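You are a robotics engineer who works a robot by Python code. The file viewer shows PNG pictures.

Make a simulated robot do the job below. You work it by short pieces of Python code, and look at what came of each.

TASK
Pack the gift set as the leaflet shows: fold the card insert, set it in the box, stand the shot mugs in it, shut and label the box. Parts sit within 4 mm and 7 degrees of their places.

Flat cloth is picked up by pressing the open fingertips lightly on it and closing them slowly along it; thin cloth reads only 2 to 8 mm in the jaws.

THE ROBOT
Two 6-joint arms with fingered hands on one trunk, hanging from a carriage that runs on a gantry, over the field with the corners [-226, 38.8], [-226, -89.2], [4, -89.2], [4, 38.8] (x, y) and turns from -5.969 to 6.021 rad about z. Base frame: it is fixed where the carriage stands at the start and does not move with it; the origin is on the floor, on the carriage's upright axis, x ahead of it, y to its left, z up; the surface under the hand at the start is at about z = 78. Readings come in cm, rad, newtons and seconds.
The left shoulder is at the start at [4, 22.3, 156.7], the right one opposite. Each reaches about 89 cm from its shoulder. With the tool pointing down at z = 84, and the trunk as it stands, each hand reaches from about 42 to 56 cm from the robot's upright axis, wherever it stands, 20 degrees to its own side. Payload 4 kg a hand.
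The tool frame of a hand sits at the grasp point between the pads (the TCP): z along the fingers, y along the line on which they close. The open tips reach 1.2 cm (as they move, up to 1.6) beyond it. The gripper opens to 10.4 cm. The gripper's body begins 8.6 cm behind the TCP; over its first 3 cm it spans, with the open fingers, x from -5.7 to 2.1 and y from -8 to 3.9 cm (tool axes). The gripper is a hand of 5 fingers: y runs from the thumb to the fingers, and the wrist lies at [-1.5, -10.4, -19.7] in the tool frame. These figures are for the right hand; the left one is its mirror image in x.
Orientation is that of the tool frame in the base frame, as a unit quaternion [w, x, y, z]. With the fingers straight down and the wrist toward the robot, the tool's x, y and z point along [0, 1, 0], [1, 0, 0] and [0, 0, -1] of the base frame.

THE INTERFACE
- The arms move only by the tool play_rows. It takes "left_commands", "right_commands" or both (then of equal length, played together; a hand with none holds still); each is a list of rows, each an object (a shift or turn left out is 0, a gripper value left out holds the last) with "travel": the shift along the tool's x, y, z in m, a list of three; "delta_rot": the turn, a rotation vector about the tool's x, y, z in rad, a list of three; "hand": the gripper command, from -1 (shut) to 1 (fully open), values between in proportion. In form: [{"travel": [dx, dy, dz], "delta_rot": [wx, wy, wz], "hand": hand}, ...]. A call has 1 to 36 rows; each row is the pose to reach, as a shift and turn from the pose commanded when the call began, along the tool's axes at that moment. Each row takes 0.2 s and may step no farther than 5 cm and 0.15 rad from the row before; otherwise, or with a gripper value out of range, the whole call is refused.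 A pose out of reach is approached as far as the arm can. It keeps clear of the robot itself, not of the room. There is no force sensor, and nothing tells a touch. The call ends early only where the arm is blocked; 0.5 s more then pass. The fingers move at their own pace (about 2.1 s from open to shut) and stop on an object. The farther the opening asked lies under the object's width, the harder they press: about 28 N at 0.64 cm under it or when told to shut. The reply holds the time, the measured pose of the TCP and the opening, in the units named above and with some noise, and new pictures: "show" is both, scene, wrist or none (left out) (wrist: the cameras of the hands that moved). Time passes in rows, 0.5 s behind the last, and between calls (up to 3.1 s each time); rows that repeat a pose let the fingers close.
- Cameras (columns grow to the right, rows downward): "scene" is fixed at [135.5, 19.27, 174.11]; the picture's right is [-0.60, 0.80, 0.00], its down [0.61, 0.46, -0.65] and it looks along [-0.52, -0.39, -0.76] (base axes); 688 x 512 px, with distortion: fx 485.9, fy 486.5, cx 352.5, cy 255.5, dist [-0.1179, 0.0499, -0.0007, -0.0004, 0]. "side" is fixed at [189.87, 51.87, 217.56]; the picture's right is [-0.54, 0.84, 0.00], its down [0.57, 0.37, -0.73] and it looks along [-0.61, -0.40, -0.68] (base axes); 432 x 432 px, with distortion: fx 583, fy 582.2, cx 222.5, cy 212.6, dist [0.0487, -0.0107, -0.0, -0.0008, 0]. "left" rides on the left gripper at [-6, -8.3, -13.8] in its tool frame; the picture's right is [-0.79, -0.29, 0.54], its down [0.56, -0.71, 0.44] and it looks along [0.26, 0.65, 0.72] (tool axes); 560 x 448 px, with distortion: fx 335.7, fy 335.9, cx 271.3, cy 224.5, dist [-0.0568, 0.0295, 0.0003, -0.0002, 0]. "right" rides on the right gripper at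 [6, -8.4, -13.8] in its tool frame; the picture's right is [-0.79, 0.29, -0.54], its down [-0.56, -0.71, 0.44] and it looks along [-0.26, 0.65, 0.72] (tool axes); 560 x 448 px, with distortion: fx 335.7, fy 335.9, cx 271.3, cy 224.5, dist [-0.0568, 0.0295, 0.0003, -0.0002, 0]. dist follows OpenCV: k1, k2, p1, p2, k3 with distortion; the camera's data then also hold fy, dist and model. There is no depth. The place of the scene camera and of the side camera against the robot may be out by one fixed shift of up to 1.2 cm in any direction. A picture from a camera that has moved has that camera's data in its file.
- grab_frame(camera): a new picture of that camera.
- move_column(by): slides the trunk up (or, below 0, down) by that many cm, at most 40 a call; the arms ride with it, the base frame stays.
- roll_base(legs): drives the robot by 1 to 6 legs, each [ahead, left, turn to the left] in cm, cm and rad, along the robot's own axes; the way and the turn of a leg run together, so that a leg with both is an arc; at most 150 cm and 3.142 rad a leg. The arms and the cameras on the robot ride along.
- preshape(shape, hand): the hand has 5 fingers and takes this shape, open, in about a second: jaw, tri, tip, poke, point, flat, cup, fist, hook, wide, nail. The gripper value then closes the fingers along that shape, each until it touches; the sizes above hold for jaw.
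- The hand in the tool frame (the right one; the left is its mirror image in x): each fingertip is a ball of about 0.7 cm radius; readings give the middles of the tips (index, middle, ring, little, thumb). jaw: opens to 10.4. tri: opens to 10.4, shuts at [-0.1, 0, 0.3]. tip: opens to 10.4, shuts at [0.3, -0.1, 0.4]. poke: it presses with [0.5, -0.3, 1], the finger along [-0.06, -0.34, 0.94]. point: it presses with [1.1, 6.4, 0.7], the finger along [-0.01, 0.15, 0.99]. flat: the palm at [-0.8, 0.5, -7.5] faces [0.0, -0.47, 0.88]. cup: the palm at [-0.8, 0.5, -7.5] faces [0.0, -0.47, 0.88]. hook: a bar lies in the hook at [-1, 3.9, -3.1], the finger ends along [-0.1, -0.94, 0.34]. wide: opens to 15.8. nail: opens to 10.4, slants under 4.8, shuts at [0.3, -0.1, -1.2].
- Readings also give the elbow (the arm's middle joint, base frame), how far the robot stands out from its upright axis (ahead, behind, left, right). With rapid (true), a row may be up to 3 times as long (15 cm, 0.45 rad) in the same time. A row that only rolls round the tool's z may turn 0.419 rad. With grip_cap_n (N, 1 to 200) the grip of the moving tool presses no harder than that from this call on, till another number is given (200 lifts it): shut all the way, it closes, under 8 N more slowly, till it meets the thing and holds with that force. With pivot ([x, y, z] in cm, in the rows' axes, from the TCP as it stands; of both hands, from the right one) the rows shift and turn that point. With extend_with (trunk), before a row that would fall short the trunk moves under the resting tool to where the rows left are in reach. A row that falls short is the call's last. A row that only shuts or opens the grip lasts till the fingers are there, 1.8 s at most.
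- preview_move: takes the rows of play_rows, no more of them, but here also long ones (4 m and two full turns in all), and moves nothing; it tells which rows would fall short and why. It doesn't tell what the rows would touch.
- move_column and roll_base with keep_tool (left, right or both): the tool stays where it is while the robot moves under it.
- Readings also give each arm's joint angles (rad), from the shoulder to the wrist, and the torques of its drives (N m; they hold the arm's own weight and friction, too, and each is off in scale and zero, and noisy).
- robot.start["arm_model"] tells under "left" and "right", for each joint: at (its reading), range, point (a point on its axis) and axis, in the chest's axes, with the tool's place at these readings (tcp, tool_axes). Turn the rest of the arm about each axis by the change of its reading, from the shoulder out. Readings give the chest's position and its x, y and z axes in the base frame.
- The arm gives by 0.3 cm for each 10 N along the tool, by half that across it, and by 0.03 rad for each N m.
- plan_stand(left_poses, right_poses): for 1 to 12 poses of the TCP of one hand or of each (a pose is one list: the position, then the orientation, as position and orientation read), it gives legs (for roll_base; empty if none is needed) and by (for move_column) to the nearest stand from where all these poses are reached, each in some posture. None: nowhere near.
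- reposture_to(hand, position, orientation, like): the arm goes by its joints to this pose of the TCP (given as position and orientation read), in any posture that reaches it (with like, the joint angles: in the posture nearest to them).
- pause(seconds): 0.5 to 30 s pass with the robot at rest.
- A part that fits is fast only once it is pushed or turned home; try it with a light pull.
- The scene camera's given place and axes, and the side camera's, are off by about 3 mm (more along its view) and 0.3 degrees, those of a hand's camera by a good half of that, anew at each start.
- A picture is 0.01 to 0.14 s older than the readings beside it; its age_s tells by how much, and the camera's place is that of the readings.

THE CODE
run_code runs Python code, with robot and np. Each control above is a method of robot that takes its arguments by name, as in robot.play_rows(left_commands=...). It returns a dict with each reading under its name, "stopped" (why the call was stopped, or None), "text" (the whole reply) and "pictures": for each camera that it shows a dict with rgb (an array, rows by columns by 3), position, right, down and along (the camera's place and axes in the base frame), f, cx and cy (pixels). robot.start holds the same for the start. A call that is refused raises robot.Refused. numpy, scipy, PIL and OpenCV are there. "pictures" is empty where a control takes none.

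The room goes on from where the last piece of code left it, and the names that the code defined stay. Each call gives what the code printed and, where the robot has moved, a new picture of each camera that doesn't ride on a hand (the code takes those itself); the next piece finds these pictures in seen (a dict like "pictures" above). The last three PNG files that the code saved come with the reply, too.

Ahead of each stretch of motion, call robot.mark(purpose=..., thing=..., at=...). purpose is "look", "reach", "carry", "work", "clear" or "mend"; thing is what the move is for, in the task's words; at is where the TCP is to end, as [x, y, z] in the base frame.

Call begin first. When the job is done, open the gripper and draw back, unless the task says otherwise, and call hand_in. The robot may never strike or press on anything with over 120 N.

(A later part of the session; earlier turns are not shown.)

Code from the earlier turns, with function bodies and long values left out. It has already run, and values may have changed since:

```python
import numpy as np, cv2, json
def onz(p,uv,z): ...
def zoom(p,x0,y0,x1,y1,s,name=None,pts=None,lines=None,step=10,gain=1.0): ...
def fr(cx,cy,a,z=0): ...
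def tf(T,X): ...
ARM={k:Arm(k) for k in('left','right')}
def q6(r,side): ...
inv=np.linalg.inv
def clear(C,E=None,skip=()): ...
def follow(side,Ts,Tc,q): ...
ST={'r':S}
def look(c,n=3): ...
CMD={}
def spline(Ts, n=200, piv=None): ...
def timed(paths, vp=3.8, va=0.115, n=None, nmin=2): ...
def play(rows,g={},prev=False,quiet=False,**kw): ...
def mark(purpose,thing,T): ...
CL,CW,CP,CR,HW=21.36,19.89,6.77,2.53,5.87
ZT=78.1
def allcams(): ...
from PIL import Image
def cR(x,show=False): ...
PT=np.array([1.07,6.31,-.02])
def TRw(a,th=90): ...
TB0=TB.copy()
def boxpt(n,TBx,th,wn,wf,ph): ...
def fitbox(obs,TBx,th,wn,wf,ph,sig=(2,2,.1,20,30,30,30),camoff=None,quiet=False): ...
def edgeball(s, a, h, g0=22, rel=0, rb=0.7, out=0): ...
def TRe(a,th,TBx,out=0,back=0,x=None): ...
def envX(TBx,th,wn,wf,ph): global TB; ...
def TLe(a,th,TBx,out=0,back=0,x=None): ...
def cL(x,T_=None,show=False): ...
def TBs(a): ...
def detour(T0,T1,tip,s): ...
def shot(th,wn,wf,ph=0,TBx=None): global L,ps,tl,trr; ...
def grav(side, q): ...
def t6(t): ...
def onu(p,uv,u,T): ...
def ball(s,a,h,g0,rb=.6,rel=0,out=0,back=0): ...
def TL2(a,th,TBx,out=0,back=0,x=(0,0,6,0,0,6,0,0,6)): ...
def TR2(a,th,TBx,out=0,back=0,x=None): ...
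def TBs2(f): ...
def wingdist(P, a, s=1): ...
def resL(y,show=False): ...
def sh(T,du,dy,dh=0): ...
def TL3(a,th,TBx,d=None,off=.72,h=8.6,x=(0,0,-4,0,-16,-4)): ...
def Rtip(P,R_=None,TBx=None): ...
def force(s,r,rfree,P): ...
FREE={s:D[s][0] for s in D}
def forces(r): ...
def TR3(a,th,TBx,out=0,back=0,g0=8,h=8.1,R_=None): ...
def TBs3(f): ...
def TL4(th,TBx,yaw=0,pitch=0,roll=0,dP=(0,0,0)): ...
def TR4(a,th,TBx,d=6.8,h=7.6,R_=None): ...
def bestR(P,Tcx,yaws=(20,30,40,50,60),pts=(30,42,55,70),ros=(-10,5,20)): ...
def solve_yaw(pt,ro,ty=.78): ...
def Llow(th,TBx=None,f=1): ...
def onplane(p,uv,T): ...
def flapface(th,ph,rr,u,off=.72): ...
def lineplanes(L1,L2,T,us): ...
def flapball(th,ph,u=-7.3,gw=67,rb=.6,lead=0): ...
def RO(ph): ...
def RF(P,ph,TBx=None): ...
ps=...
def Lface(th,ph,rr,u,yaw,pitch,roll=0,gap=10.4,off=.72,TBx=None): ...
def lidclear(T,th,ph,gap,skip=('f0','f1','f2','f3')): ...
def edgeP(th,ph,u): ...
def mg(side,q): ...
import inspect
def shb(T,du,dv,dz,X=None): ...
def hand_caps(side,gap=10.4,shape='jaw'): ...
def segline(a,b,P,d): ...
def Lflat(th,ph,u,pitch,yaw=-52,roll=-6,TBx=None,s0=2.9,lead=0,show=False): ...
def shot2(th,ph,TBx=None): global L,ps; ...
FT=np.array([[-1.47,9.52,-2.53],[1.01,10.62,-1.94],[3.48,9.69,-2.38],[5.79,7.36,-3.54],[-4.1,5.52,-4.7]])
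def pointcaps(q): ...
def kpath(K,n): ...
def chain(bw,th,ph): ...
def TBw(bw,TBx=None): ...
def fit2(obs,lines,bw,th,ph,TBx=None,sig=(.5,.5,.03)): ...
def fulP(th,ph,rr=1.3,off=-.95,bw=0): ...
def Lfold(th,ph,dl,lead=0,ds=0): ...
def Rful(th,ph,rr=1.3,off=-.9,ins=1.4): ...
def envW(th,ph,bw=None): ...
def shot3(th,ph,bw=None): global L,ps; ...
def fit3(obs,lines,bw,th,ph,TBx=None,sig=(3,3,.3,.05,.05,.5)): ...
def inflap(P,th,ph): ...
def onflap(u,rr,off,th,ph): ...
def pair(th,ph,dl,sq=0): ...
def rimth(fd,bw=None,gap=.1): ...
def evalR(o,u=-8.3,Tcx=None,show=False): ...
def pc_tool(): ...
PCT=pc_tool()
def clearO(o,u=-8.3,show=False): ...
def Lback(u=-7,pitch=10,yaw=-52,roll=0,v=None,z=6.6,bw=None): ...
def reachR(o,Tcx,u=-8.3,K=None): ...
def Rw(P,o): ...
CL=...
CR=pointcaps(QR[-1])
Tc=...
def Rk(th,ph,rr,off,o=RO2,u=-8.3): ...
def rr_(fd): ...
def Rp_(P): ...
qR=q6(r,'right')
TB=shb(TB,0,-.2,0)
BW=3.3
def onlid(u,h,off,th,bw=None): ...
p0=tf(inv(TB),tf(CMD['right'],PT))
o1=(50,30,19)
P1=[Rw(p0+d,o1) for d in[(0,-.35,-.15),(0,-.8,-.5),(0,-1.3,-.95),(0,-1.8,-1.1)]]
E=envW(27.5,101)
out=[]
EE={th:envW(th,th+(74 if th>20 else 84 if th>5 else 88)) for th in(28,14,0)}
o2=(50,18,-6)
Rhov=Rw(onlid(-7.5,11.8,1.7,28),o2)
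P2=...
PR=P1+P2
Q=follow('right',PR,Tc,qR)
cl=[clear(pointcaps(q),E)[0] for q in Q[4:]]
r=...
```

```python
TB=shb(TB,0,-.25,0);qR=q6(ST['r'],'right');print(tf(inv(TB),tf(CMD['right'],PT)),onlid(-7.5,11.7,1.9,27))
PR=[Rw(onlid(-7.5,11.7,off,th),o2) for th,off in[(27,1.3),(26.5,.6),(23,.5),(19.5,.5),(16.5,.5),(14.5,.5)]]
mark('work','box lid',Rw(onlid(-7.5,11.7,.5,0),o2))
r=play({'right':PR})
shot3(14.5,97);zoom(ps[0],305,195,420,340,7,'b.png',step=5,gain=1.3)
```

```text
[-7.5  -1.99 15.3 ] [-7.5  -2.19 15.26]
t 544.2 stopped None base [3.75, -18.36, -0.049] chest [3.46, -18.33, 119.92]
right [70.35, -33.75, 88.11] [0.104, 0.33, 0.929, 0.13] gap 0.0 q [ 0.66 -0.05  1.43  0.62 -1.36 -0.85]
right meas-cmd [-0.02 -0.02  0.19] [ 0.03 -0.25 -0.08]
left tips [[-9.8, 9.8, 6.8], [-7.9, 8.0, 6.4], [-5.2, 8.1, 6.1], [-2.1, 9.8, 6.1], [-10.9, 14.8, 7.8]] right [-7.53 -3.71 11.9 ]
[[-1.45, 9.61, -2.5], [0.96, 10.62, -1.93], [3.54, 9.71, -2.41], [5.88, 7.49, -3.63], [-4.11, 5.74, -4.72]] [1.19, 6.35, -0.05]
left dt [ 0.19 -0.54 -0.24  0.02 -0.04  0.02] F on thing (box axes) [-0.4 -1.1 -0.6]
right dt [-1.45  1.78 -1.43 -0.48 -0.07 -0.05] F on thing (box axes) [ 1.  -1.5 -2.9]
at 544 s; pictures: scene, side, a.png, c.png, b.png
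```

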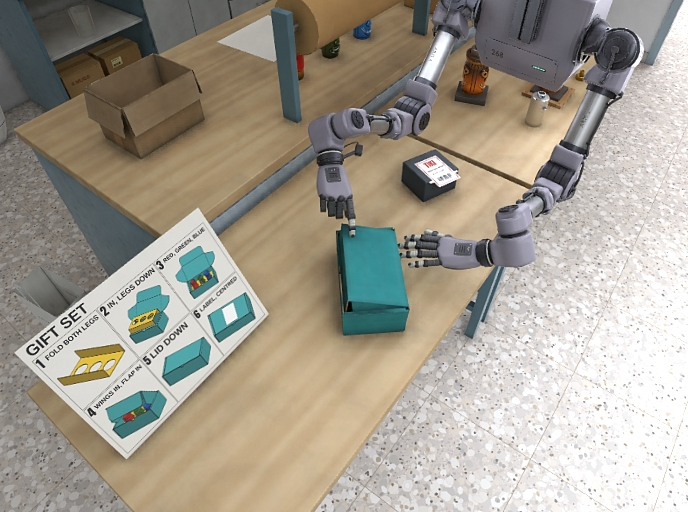

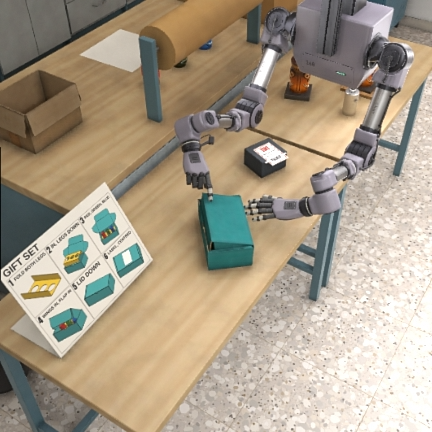

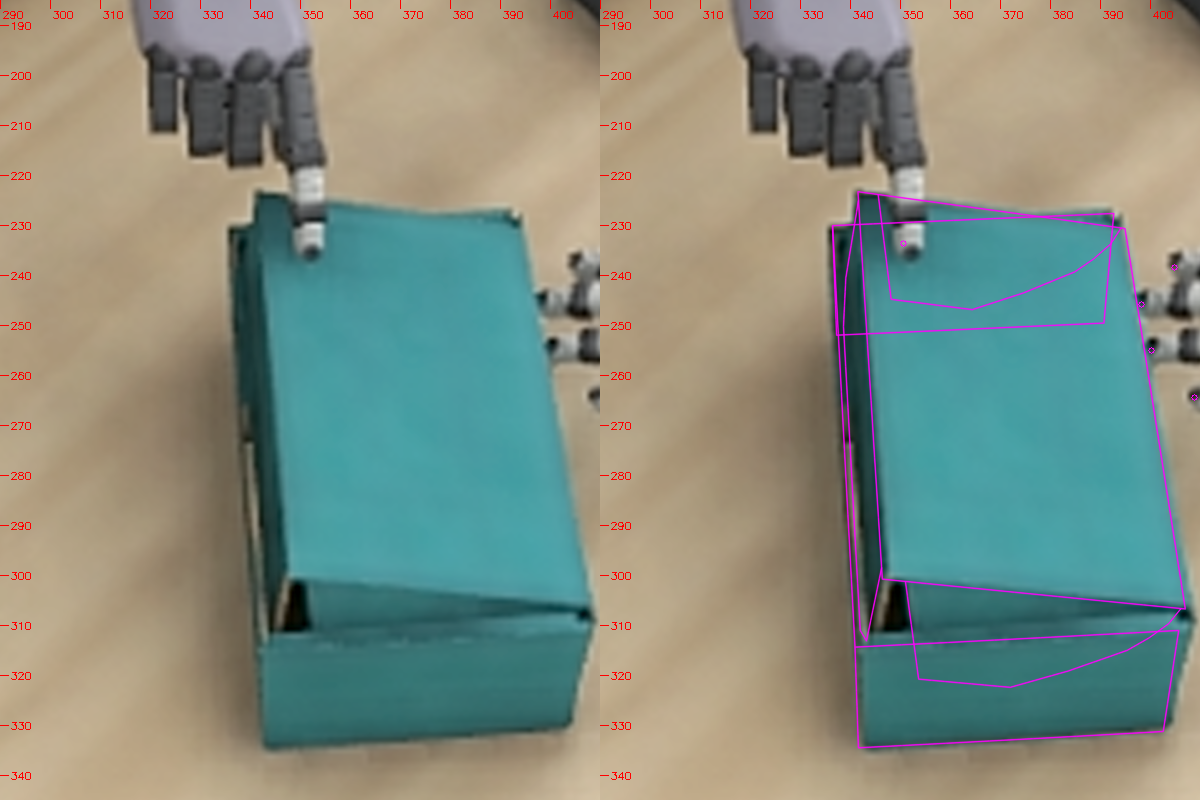

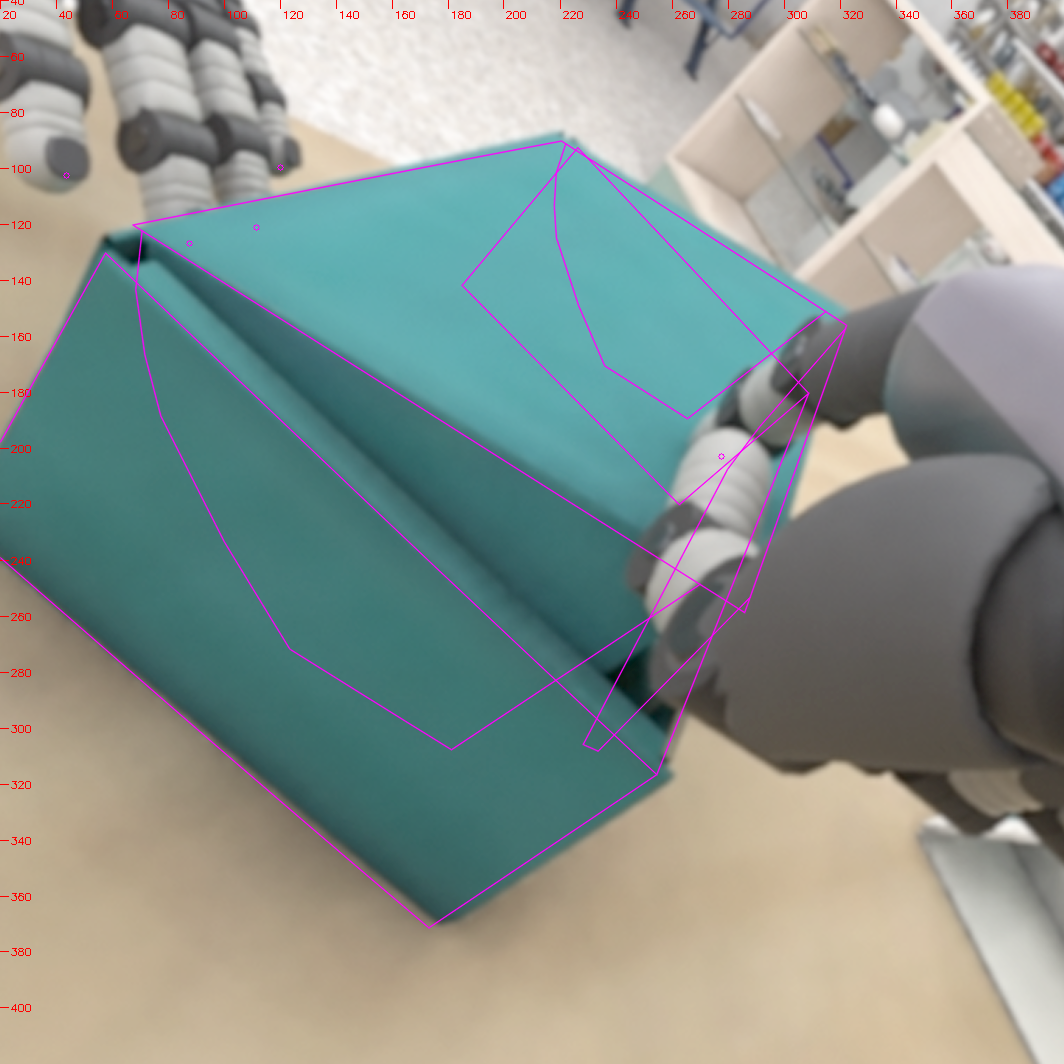

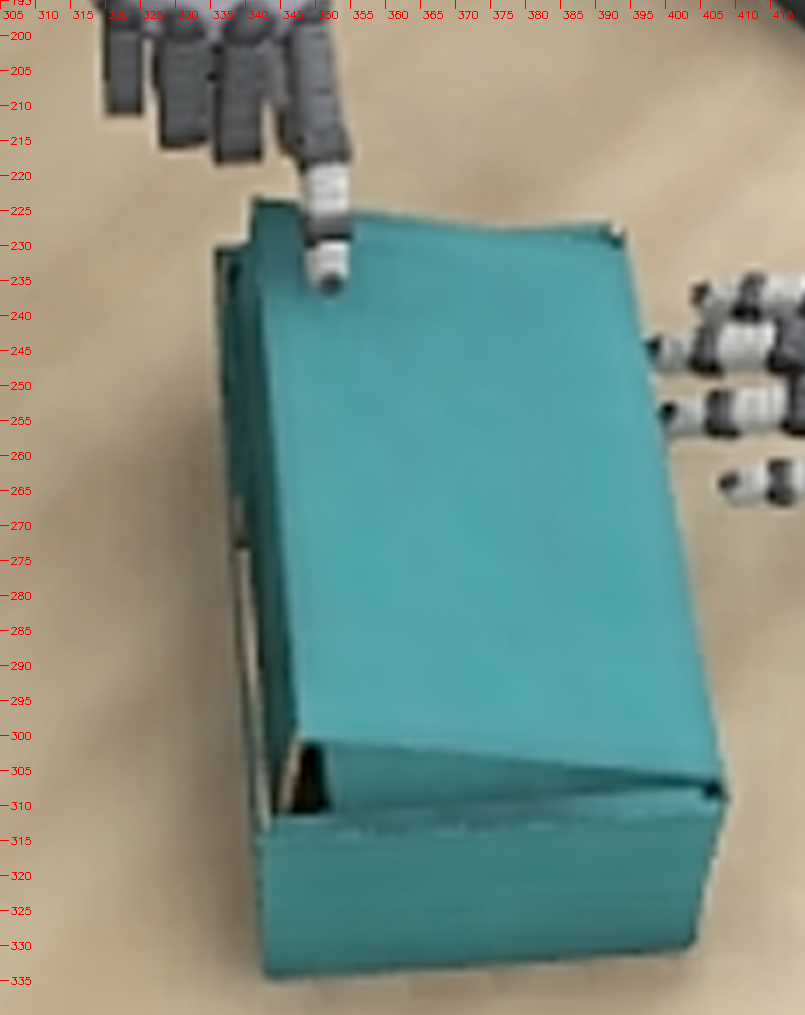

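```python
TB=shb(TB,0,-.1,0);print(tf(inv(TB),tf(CMD['right'],PT)),onlid(-7.5,11.7,.5,14.5,4.0),tf(inv(TB),tf(CMD['left'],FT[1])))
KK=[(12,4.0,.1,.45),(9,3.6,.05,.9),(6,2.4,-.12,1.1),(3.3,1.2,-.32,1.1),(1.2,.3,-.5,1.1),(0,0,-.58,1.1),(-.2,0,-.58,1.1)]
PR=[Rw(onlid(-7.5,11.7,.5,th,bw),o2) for th,bw,_,_ in KK];L0=CMD['left'].copy();PL=[shb(L0,0,dv,dz) for _,_,dv,dz in KK]
r=play({'right':PR,'left':PL})
shot3(0,90,0);zoom(ps[0],305,205,420,340,8,'b.png',step=5,gain=1.3);zoom(ps[2],0,30,340,400,3,'c.png',step=10,gain=1.8)
```

```text
[-7.5  -3.73 11.67] [-7.5  -3.73 11.66] [-7.79  8.35  6.3 ]
t 546.2 stopped None base [3.75, -18.36, -0.049] chest [3.5, -18.21, 119.93]
right [71.34, -34.2, 86.54] [0.114, 0.324, 0.926, 0.156] gap 0.0 q [ 0.65 -0.02  1.36  0.72 -1.28 -0.92]
left [60.78, -12.06, 79.95] [0.201, 0.958, 0.201, -0.029] gap 9.62 q [ 0.43  0.    1.52  0.95 -1.49 -0.9 ]
right meas-cmd [0.27 0.35 1.56] [ 2.4  -2.42  0.6 ]
left meas-cmd [ 0.28 -0.1   0.03] [-0.09 -0.21  0.18]
left tips [[-9.6, 9.4, 7.9], [-7.6, 7.5, 7.4], [-4.9, 7.7, 7.2], [-1.9, 9.4, 7.2], [-10.6, 14.4, 8.9]] right [-6.44 -4.15 11.65]
[[-1.45, 9.61, -2.5], [1.02, 10.64, -1.91], [3.54, 9.71, -2.41], [5.88, 7.49, -3.63], [-4.11, 5.74, -4.72]] [1.33, 7.48, -0.69]
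left dt [-0.07 -0.82  0.02  0.19  0.14  0.01] F on thing (box axes) [-0.5 -2.  -0.2]
right dt [-14.04   5.71 -11.46  -4.25  -1.96  -0.42] F on thing (box axes) [  6.6  -7.1 -25.8]
at 546 s; pictures: scene, side, a.png, b.png, c.png
```

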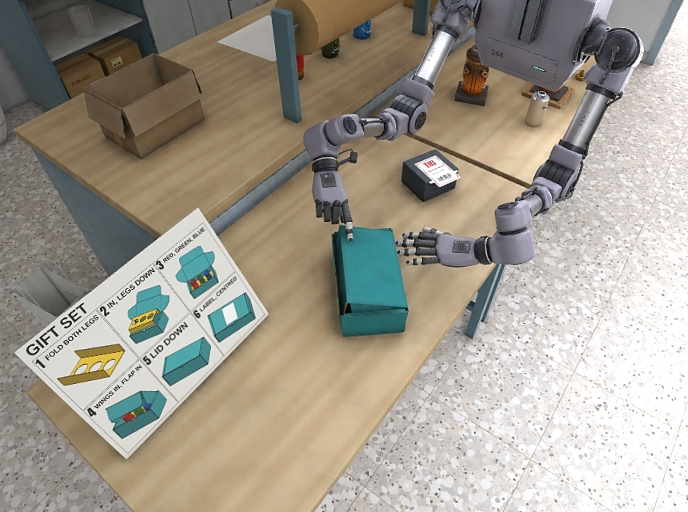

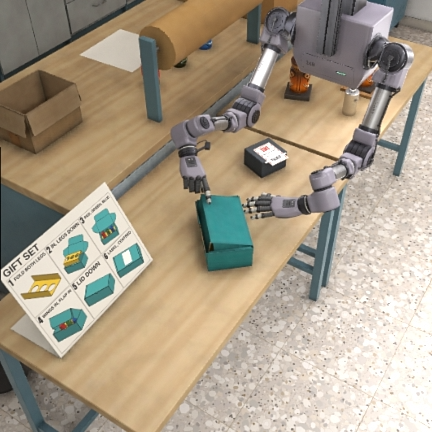

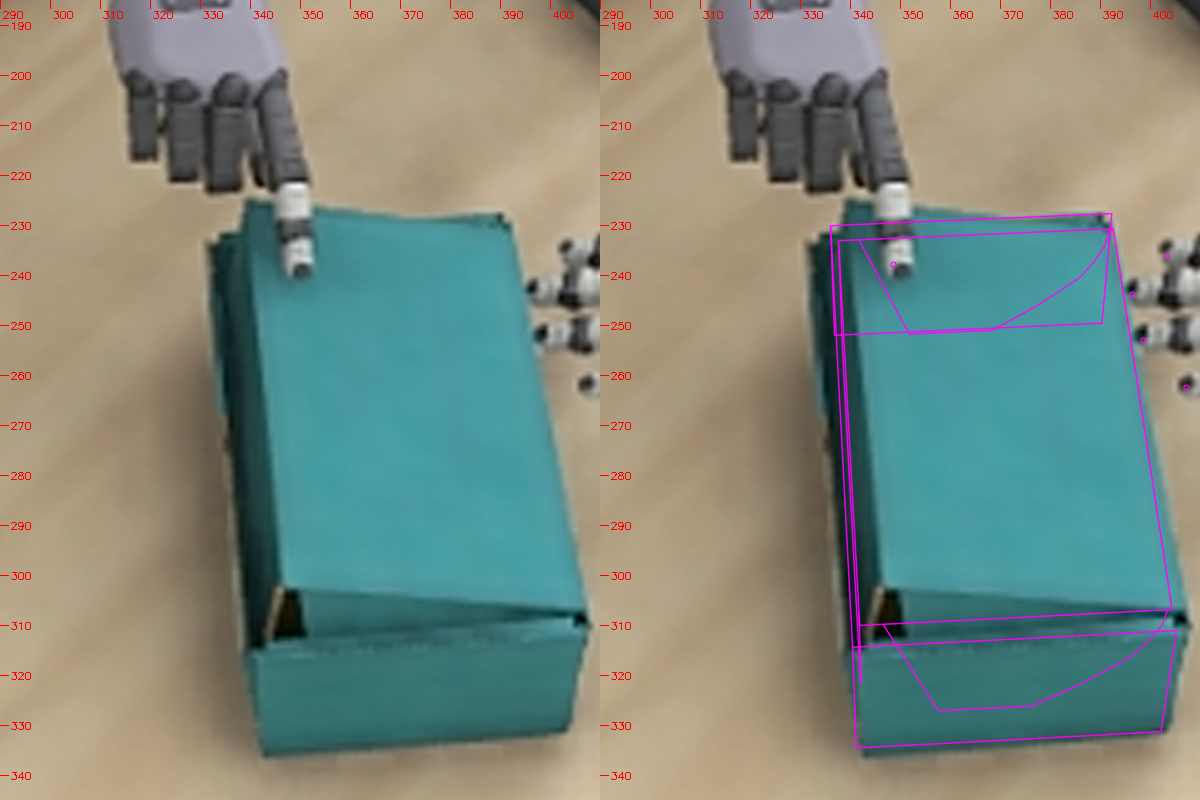

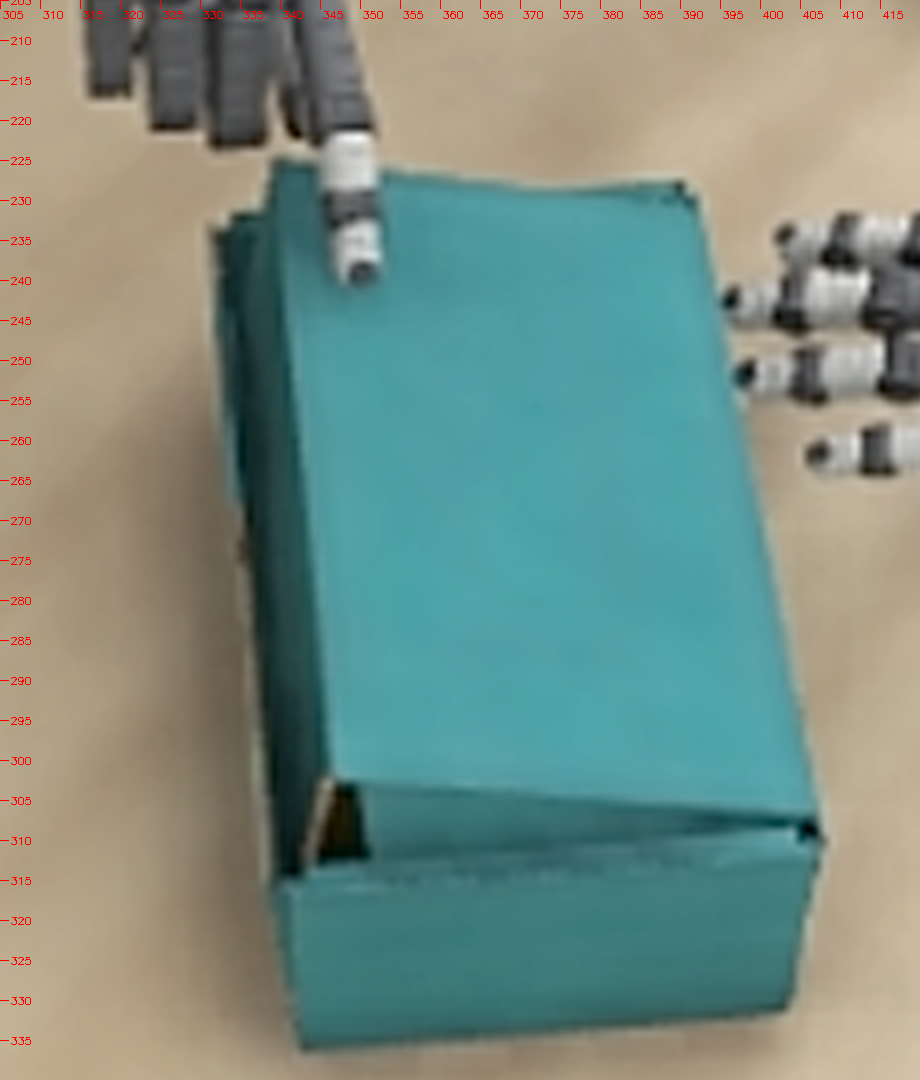

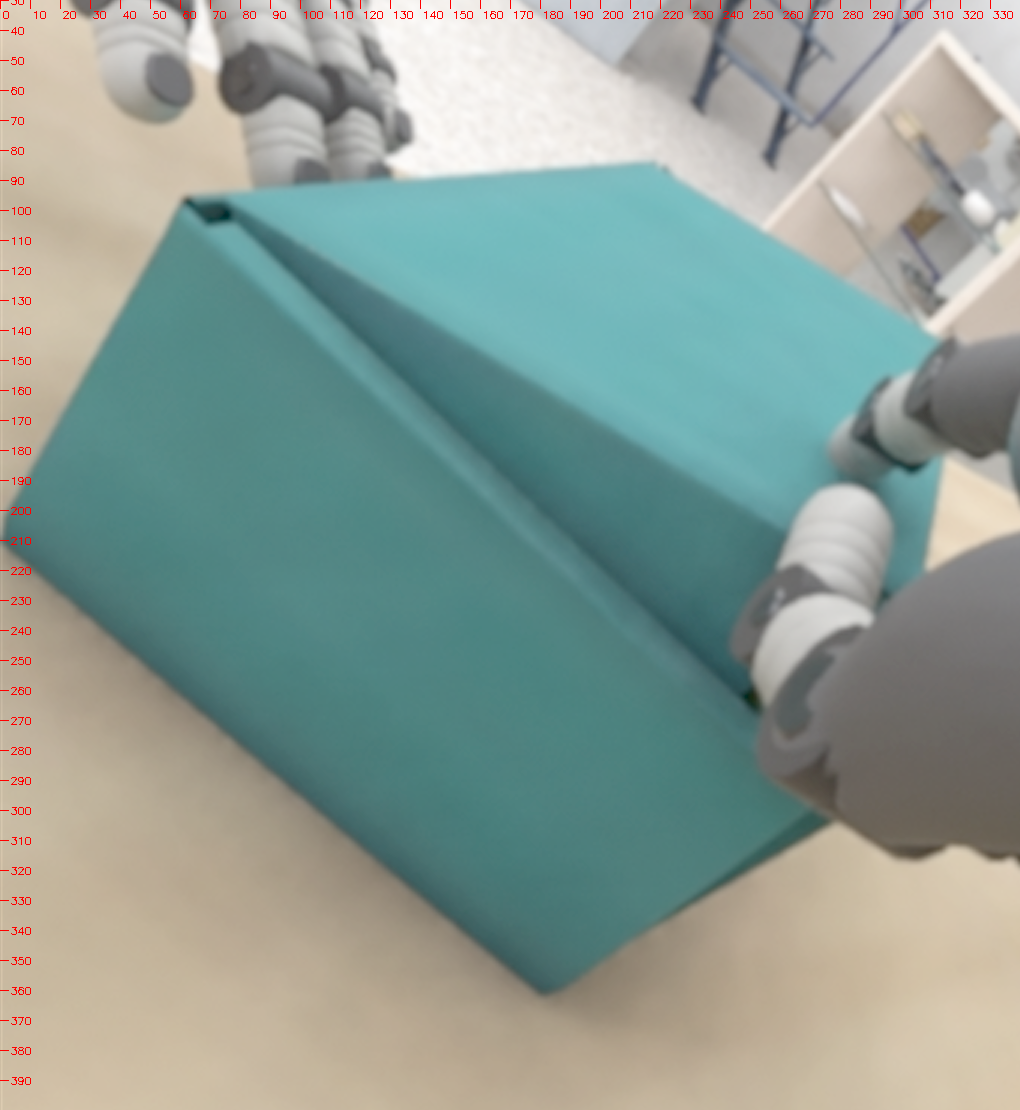

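```python
p0=look('scene',12);p1=look('side',12)
zoom(p0,328,290,372,340,20,'a.png',step=5,gain=1.8)
zoom(p1,195,232,230,272,24,'b.png',step=5,gain=1.8)
zoom(p0,325,215,365,300,12,'c.png',step=5,gain=2.0)
for n in dir():pass
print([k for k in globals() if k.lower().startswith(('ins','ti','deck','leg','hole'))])
```

```text
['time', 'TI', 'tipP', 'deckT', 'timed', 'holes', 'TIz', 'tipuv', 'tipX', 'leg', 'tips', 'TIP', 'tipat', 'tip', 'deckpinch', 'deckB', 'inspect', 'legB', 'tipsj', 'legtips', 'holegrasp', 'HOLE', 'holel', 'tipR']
at 546 s; pictures: a.png, b.png, c.png
```

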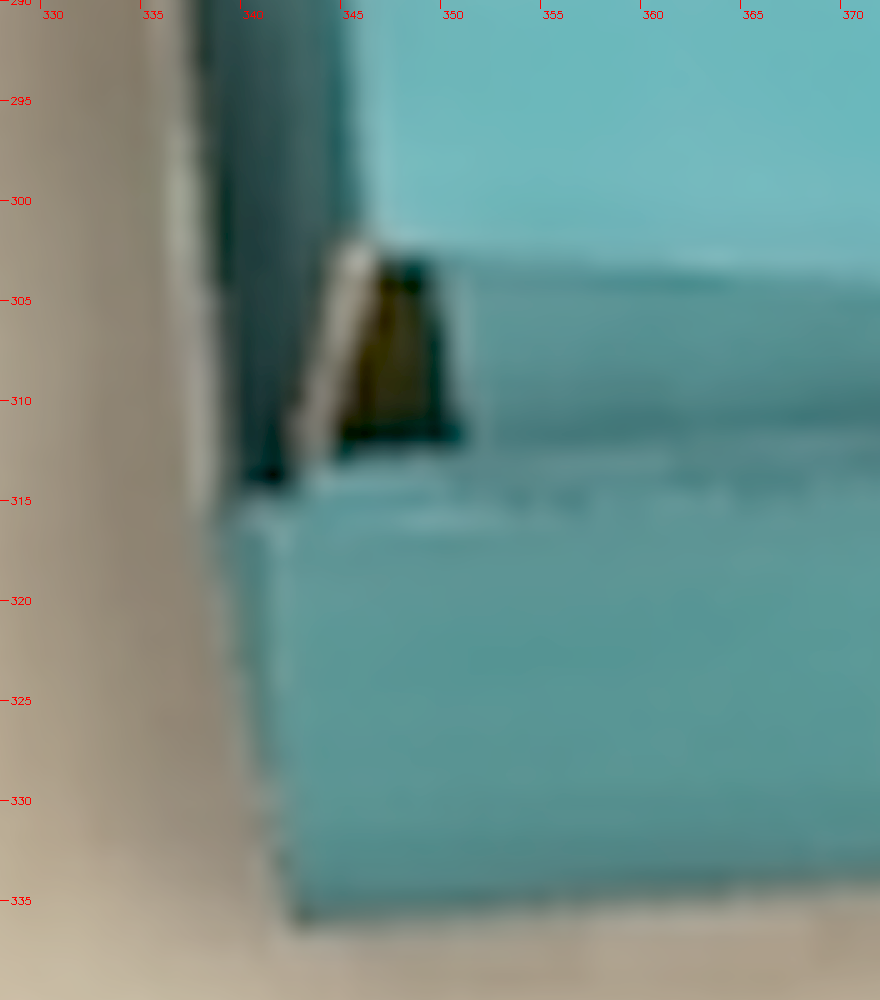

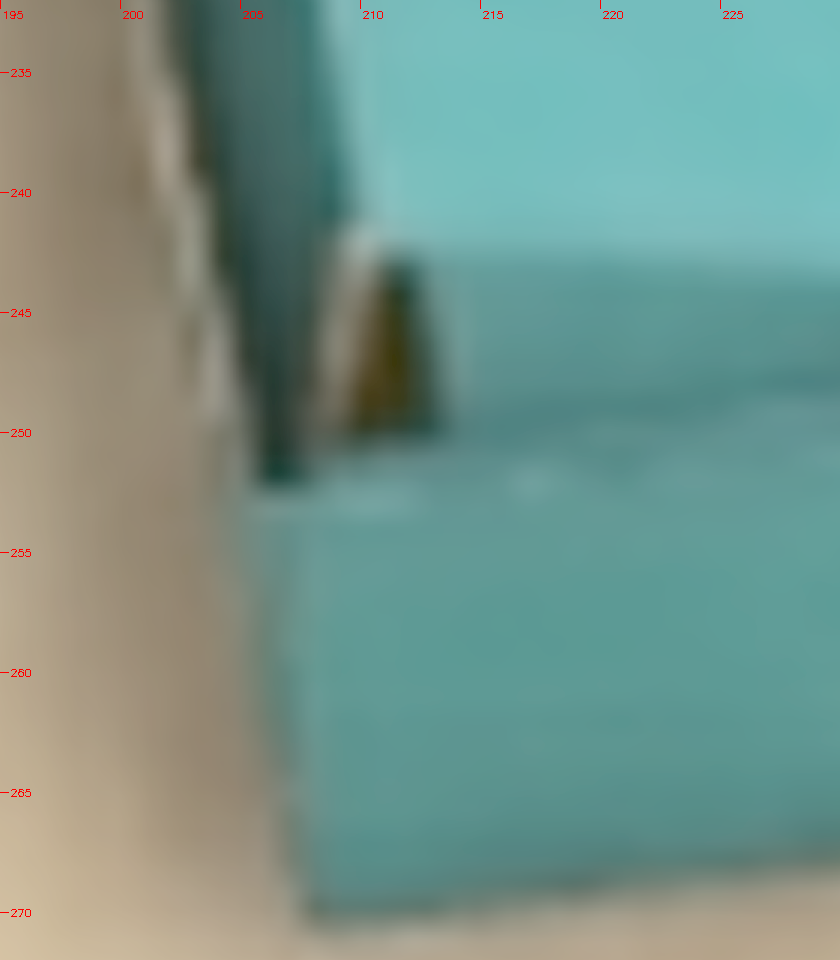

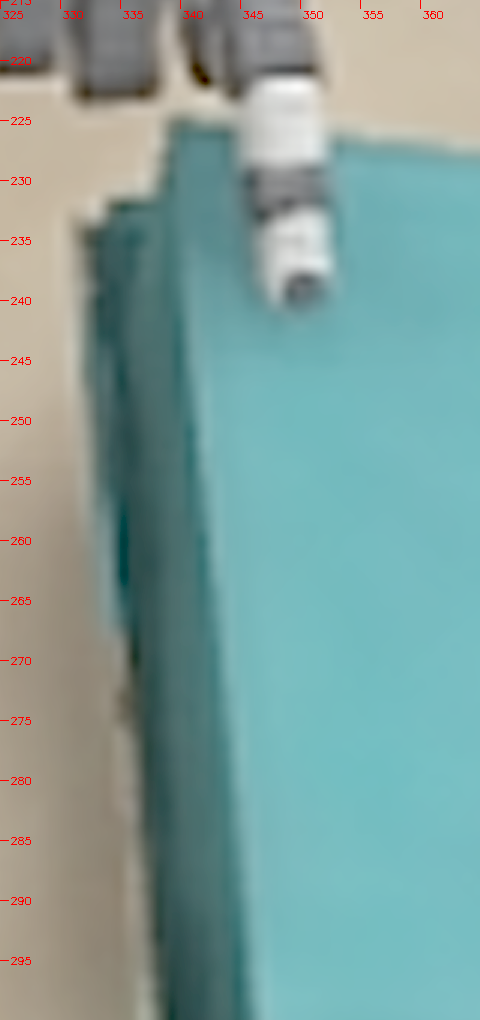

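```python
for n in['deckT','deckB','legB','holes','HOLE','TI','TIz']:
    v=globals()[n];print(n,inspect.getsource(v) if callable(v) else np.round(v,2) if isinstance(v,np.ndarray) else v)
Told=shb(TB,0,.35,0)
for z in(4.2,4.6,5.0):print(z,[tf(inv(Told),onz(p0,uv,ZT+z)).round(2).tolist() for uv in[(340.7,245.5),(348,245.3),(341.5,262)]])
print([tf(inv(Told),onz(p0,uv,ZT+8.23)).round(2).tolist() for uv in[(338.3,232),(341,275),(343.3,311)]])
obs=[(p0,('B',[12.35,-6.95,0]),(342.6,336.5)),(p0,('B',[12.35,6.95,0]),(403.8,331)),(p0,('B',[-12.35,6.75,8.23]),(390.6,227.3)),(p0,('L',[11.28,0,13.5]),(346.2,302.5)),(p0,('L',[-11.28,0,13.5]),(339.2,224.6)),(p0,('L',[11.28,0,0]),(407.2,307.3)),(p0,('L',[12.35,0,0]),(408.3,310.5)),(p1,('B',[12.35,-6.95,0]),(207.7,270.7)),
(ps[2],('B',[-12.35,-6.95,0]),(182,362)),(ps[2],('B',[-12.35,6.95,0]),(1,211)),(ps[2],('L',[-12.35,0,0]),(62,95.5)),(ps[2],('L',[11.28,0,0]),(218,84))]
lines=[(p0,('P',[10.7,0,13.5]),('P',[10.7,0,19]),(343.7,311)),(p1,('P',[10.7,0,13.5]),('P',[10.7,0,19]),(208.6,249)),(ps[2],('L',[-11.28,0,13.5]),('L',[-11.28,0,0]),(258,205.5))]
X,an=fit3(obs,lines,4,13.3,95,TB,sig=(1,1,.1,.01,.01,.05))
print([tf(inv(X),onz(p0,uv,ZT+8.23)).round(2).tolist() for uv in[(332,234),(338.3,313)]])
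```

```text
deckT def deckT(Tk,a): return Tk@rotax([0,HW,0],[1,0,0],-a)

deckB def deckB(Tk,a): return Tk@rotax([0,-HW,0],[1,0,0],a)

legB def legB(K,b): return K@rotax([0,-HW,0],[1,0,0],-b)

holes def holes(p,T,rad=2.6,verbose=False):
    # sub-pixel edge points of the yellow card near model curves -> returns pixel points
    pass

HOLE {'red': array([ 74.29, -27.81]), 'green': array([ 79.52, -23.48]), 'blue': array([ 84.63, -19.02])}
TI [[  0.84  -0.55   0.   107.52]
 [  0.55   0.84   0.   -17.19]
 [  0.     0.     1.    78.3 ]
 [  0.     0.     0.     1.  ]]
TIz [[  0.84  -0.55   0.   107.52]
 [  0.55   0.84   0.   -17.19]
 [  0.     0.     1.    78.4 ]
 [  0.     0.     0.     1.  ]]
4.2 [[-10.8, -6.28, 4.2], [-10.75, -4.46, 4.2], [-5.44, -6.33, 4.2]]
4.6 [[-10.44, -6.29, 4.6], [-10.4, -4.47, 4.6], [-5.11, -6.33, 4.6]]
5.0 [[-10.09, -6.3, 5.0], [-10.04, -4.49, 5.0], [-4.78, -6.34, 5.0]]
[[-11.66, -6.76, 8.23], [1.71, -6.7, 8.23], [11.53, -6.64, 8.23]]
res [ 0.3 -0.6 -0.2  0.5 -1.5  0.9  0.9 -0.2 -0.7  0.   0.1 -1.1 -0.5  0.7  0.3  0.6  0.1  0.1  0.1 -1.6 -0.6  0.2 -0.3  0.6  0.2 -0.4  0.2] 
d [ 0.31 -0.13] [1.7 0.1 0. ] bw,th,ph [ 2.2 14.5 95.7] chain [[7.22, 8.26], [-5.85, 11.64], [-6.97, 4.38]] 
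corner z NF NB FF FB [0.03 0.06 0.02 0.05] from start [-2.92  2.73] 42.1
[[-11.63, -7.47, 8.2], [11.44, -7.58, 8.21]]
at 546 s; pictures: none, as the robot has not moved
```

```python
print(CL,CR,CP)
TB=fr(X[0,3],X[1,3],np.arctan2(X[1,0],X[0,0]),ZT);BW=2.2
p0_=tf(inv(TB),tf(CMD['right'],PT));print(p0_,onlid(-7.5,11.7,.75,14.5))
R0=CMD['right'].copy();tgt=onlid(p0_[0]+.3,11.7,1.15,14.5)
PR=[Rw(p0_+(tgt-p0_)*t,o2) for t in(.25,.55,.8,.95,1,1)]
mark('mend','box lid',PR[-1])
r=play({'right':PR})
shot3(14.5,96);p0=look('scene',12)
Image.fromarray(np.hstack([zoom(p0,328,290,362,340,16,None,step=5,gain=1.8),zoom(p0,325,215,365,315,8,None,step=5,gain=2.0)])).save('b.png')
```

```text
[(array([  8.51,   3.57, 119.9 ]), array([ 38.83,   1.31, 103.51]), 4.8, 'upper'), (array([ 38.9 ,   2.31, 103.5 ]), array([ 38.66,  -1.28, 103.54]), 5.2, 'elbow'), (array([ 38.83,   1.31, 103.51]), array([ 48.86,   0.66, 105.92]), 4.6, 'elbow'), (array([ 48.86,   0.66, 105.92]), array([ 66.93,  -0.44, 116.59]), 3.4, 'fore'), (array([ 66.93,  -0.44, 116.59]), array([ 67.04,   0.03, 116.45]), 4.6, 'wristA'), (array([ 68.3 ,   5.42, 114.87]), array([ 68.41,   5.89, 114.73]), 4.6, 'wristB'), (array([ 77.16,  -2.99, 105.18]), array([ 72.12,   1.33, 108.16]), 2.2, 'palm'), (array([ 78.24,  -1.43, 105.17]), array([ 72.77,   2.27, 108.15]), 2.2, 'palm'), (array([ 79.38,   0.22, 105.16]), array([ 73.45,   3.26, 108.15]), 2.2, 'palm'), (array([ 71.7 ,   3.02, 109.35]), array([ 71.04,   3.48, 110.45]), 3.6, 'flange'), (array([ 65.54,  -1.84, 109.4 ]), array([ 69.7 ,   1.37, 110.17]), 0.6, 'cam'), (array([ 65.18,  -1.83, 109.5 ]), array([ 64.52,  -1.73, 110.2 ]), 1.6, 'cam'), (array([ 77.41,  -4.38, 104.49]), array([ 80.31,  -6.53, 100.98]), 1.0, 'f0'), (array([ 80.31,  -6.53, 100.98]), array([82.99, -8.51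, 97.74]), 0.75, 'f0'), (array([ 78.77,  -2.77, 104.58]), array([ 82.17,  -5.02, 100.71]), 1.0, 'f1'), (array([ 82.17,  -5.02, 100.71]), array([85.31, -7.1 , 97.14]), 0.75, 'f1'), (array([ 79.72,  -0.87, 104.66]), array([ 82.96,  -2.78, 100.97]), 1.0, 'f2'), (array([ 82.96,  -2.78, 100.97]), array([85.95, -4.54, 97.56]), 0.75, 'f2'), (array([ 80.39,   0.97, 104.95]), array([ 82.97,  -0.21, 101.7 ]), 1.0, 'f3'), (array([ 82.97,  -0.21, 101.7 ]), array([85.35, -1.31, 98.69]), 0.75, 'f3'), (array([ 72.37,  -1.12, 106.68]), array([ 75.41,  -4.89, 103.16]), 1.5, 'th'), (array([ 75.41,  -4.89, 103.16]), array([78.21, -8.38, 99.92]), 0.75, 'th')] [(array([ -0.65, -34.34, 119.9 ]), array([ 28.81, -42.09, 103.63]), 4.8, 'upper'), (array([ 28.53, -43.05, 103.57]), array([ 29.55, -39.6 , 103.77]), 5.2, 'elbow'), (array([ 28.81, -42.09, 103.63]), array([ 38.34, -44.73, 100.58]), 4.6, 'elbow'), (array([ 38.34, -44.73, 100.58]), array([ 58.49, -50.66, 100.52]), 3.4, 'fore'), (array([ 58.49, -50.66, 100.52]), array([ 58.46, -50.73, 100.03]), 4.6, 'wristA'), (array([ 58.18, -51.62,  94.35]), array([ 58.16, -51.7 ,  93.85]), 4.6, 'wristB'), (array([ 69.88, -41.54,  96.42]), array([ 64.35, -45.47,  93.79]), 2.2, 'palm'), (array([ 70.96, -43.01,  95.89]), array([ 65.  , -46.36,  93.47]), 2.2, 'palm'), (array([ 72.09, -44.57,  95.34]), array([ 65.68, -47.29,  93.14]), 2.2, 'palm'), (array([ 63.56, -47.38,  93.4 ]), array([ 62.5 , -48.22,  93.61]), 3.6, 'flange'), (array([ 57.74, -42.14,  93.91]), array([ 61.3 , -46.08,  94.16]), 0.6, 'cam'), (array([ 57.37, -42.12,  93.83]), array([ 56.47, -42.44,  93.98]), 1.6, 'cam'), (array([ 71.97, -41.28,  95.98]), array([ 75.1 , -38.01,  92.45]), 0.88, 'fc'), (array([ 75.1 , -38.01,  92.45]), array([ 73.14, -38.67,  90.28]), 0.88, 'fc'), (array([ 73.14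, -38.67,  90.28]), array([ 71.9 , -39.74,  90.76]), 0.88, 'fc'), (array([ 72.77, -43.22,  95.47]), array([ 75.44, -39.93,  91.66]), 0.88, 'fc'), (array([ 75.44, -39.93,  91.66]), array([ 73.2 , -40.68,  90.1 ]), 0.88, 'fc'), (array([ 73.2 , -40.68,  90.1 ]), array([ 72.09, -41.69,  90.86]), 0.88, 'fc'), (array([ 73.27, -45.11,  94.94]), array([ 75.54, -42.22,  91.26]), 0.88, 'fc'), (array([ 75.54, -42.22,  91.26]), array([ 73.72, -42.49,  90.1 ]), 0.88, 'fc'), (array([ 73.72, -42.49,  90.1 ]), array([ 72.54, -43.27,  90.42]), 0.88, 'fc'), (array([ 70.33, -40.1 ,  96.9 ]), array([ 74.64, -36.65,  95.64]), 1.0, 'f0'), (array([ 74.64, -36.65,  95.64]), array([ 77.25, -34.  ,  93.05]), 0.72, 'f0'), (array([ 65.12, -43.04,  94.15]), array([ 68.83, -38.76,  92.6 ]), 1.4, 'th'), (array([ 68.83, -38.76,  92.6 ]), array([ 73.38, -35.8 ,  92.85]), 0.8, 'th')] 6.77
[-7.95 -4.43  8.73] [-7.5  -3.92 11.92]
t 547.9 stopped None base [3.75, -18.37, -0.049] chest [3.46, -18.24, 119.91]
right [71.28, -34.0, 88.96] [0.105, 0.33, 0.928, 0.134] gap 9.59 q [ 0.68 -0.05  1.41  0.64 -1.36 -0.85]
right meas-cmd [ 0.4  -0.11  0.4 ] [ 0.44 -0.52 -0.09]
left tips [[-9.6, 9.8, 7.9], [-7.8, 8.0, 7.4], [-5.0, 8.0, 7.1], [-2.0, 9.6, 7.1], [-10.5, 14.9, 8.8]] right [-9.   -4.58 11.65]
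[[-1.45, 9.61, -2.5], [0.97, 10.59, -2.0], [3.54, 9.71, -2.41], [5.88, 7.49, -3.63], [-4.11, 5.74, -4.72]] [1.0, 4.43, 0.55]
left dt [ 0.24 -0.3  -0.14  0.01 -0.03  0.02] F on thing (box axes) [-0.2 -0.6 -0.3]
right dt [-4.04  1.46 -3.21 -0.74 -0.69 -0.06] F on thing (box axes) [ 1.4 -1.  -7.1]
at 548 s; pictures: scene, side, a.png, c.png, b.png
```

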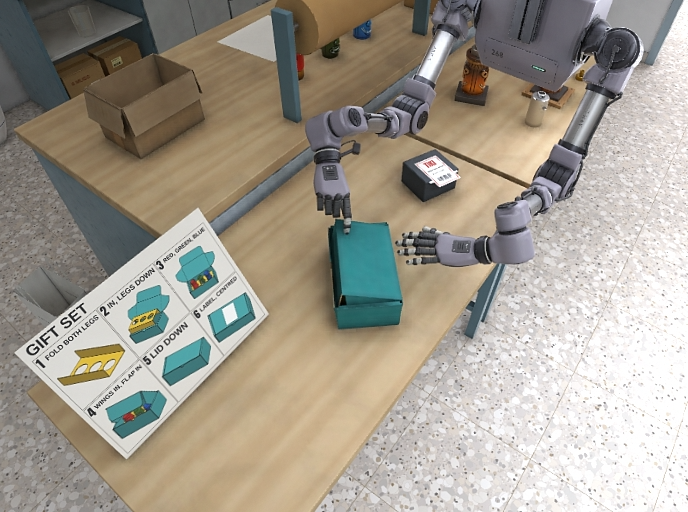

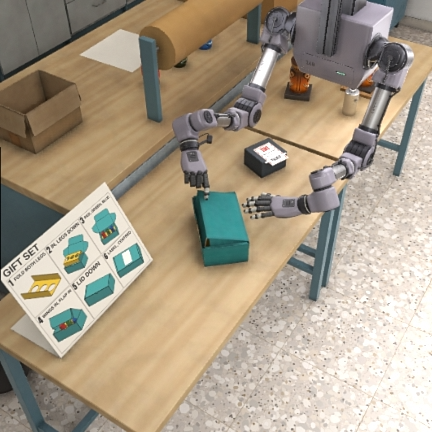

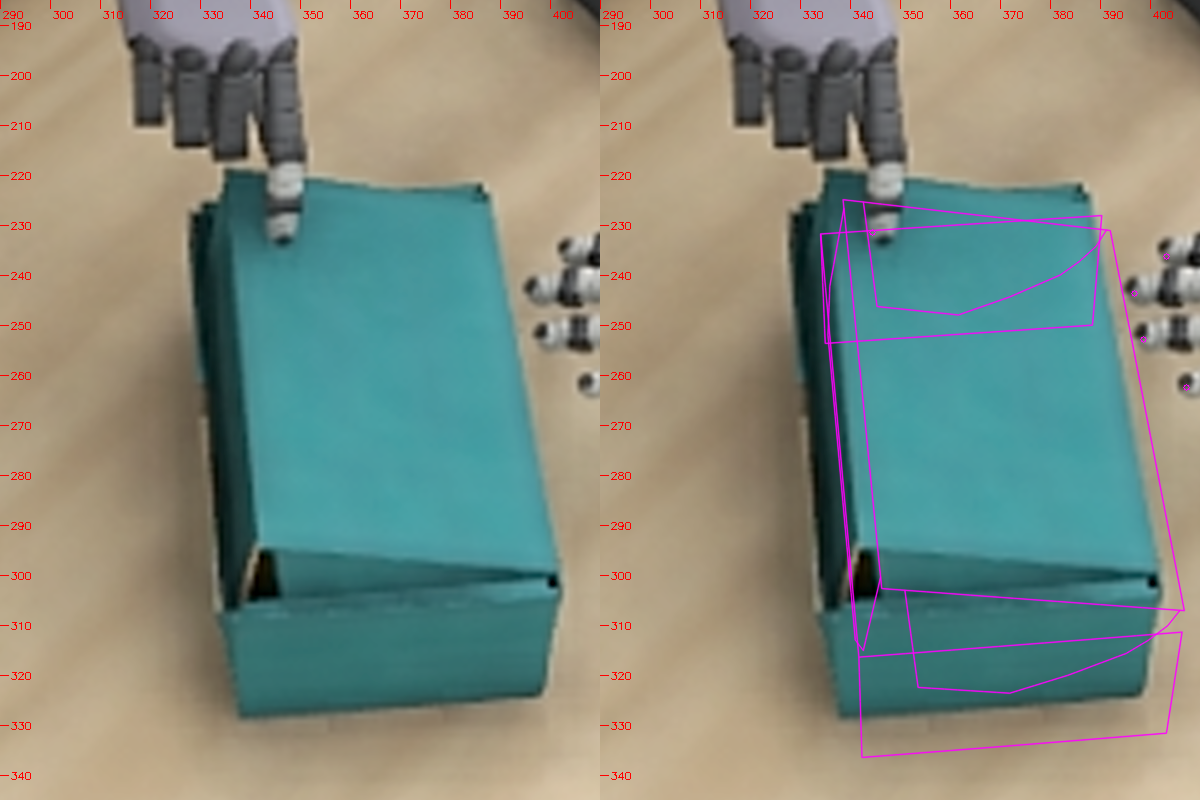

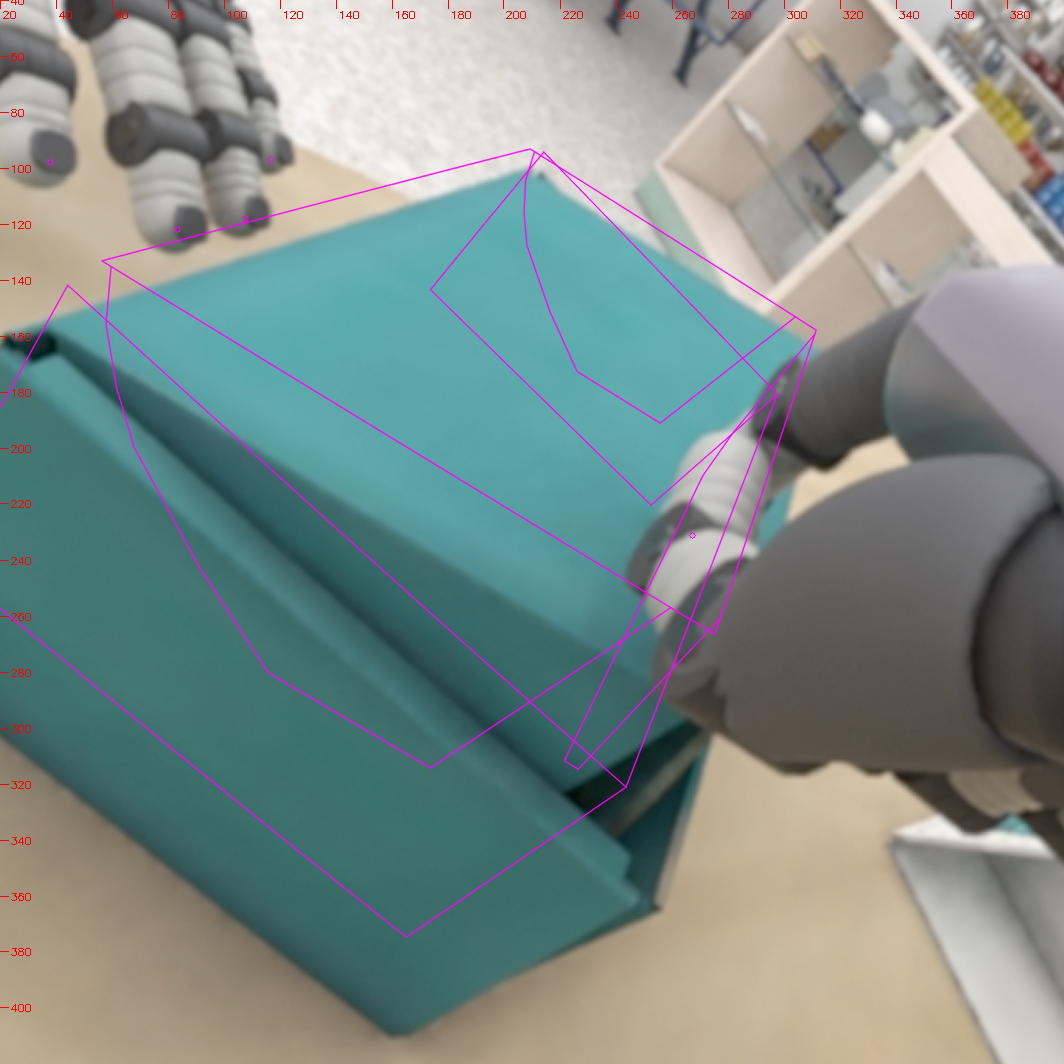

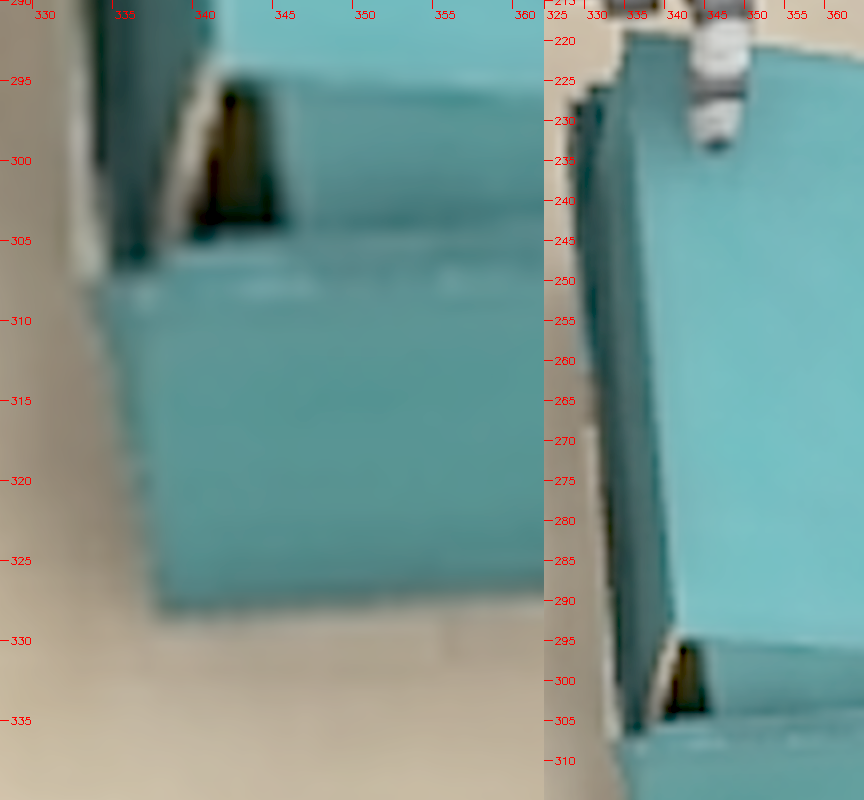

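```python
import inspect
ps=allcams()
for p,n in zip(ps,['s0','s1','s2','s3']):
    from PIL import Image
    Image.fromarray(p['rgb']).save(n+'.png')
print(TB, TB0)
```

```text
[[  0.74  -0.67   0.    76.88]
 [  0.67   0.74   0.   -20.52]
 [  0.     0.     1.    78.1 ]
 [  0.     0.     0.     1.  ]] [[  0.77  -0.64   0.    79.8 ]
 [  0.64   0.77   0.   -23.25]
 [  0.     0.     1.    78.1 ]
 [  0.     0.     0.     1.  ]]
at 548 s; pictures: s1.png, s2.png, s3.png
```

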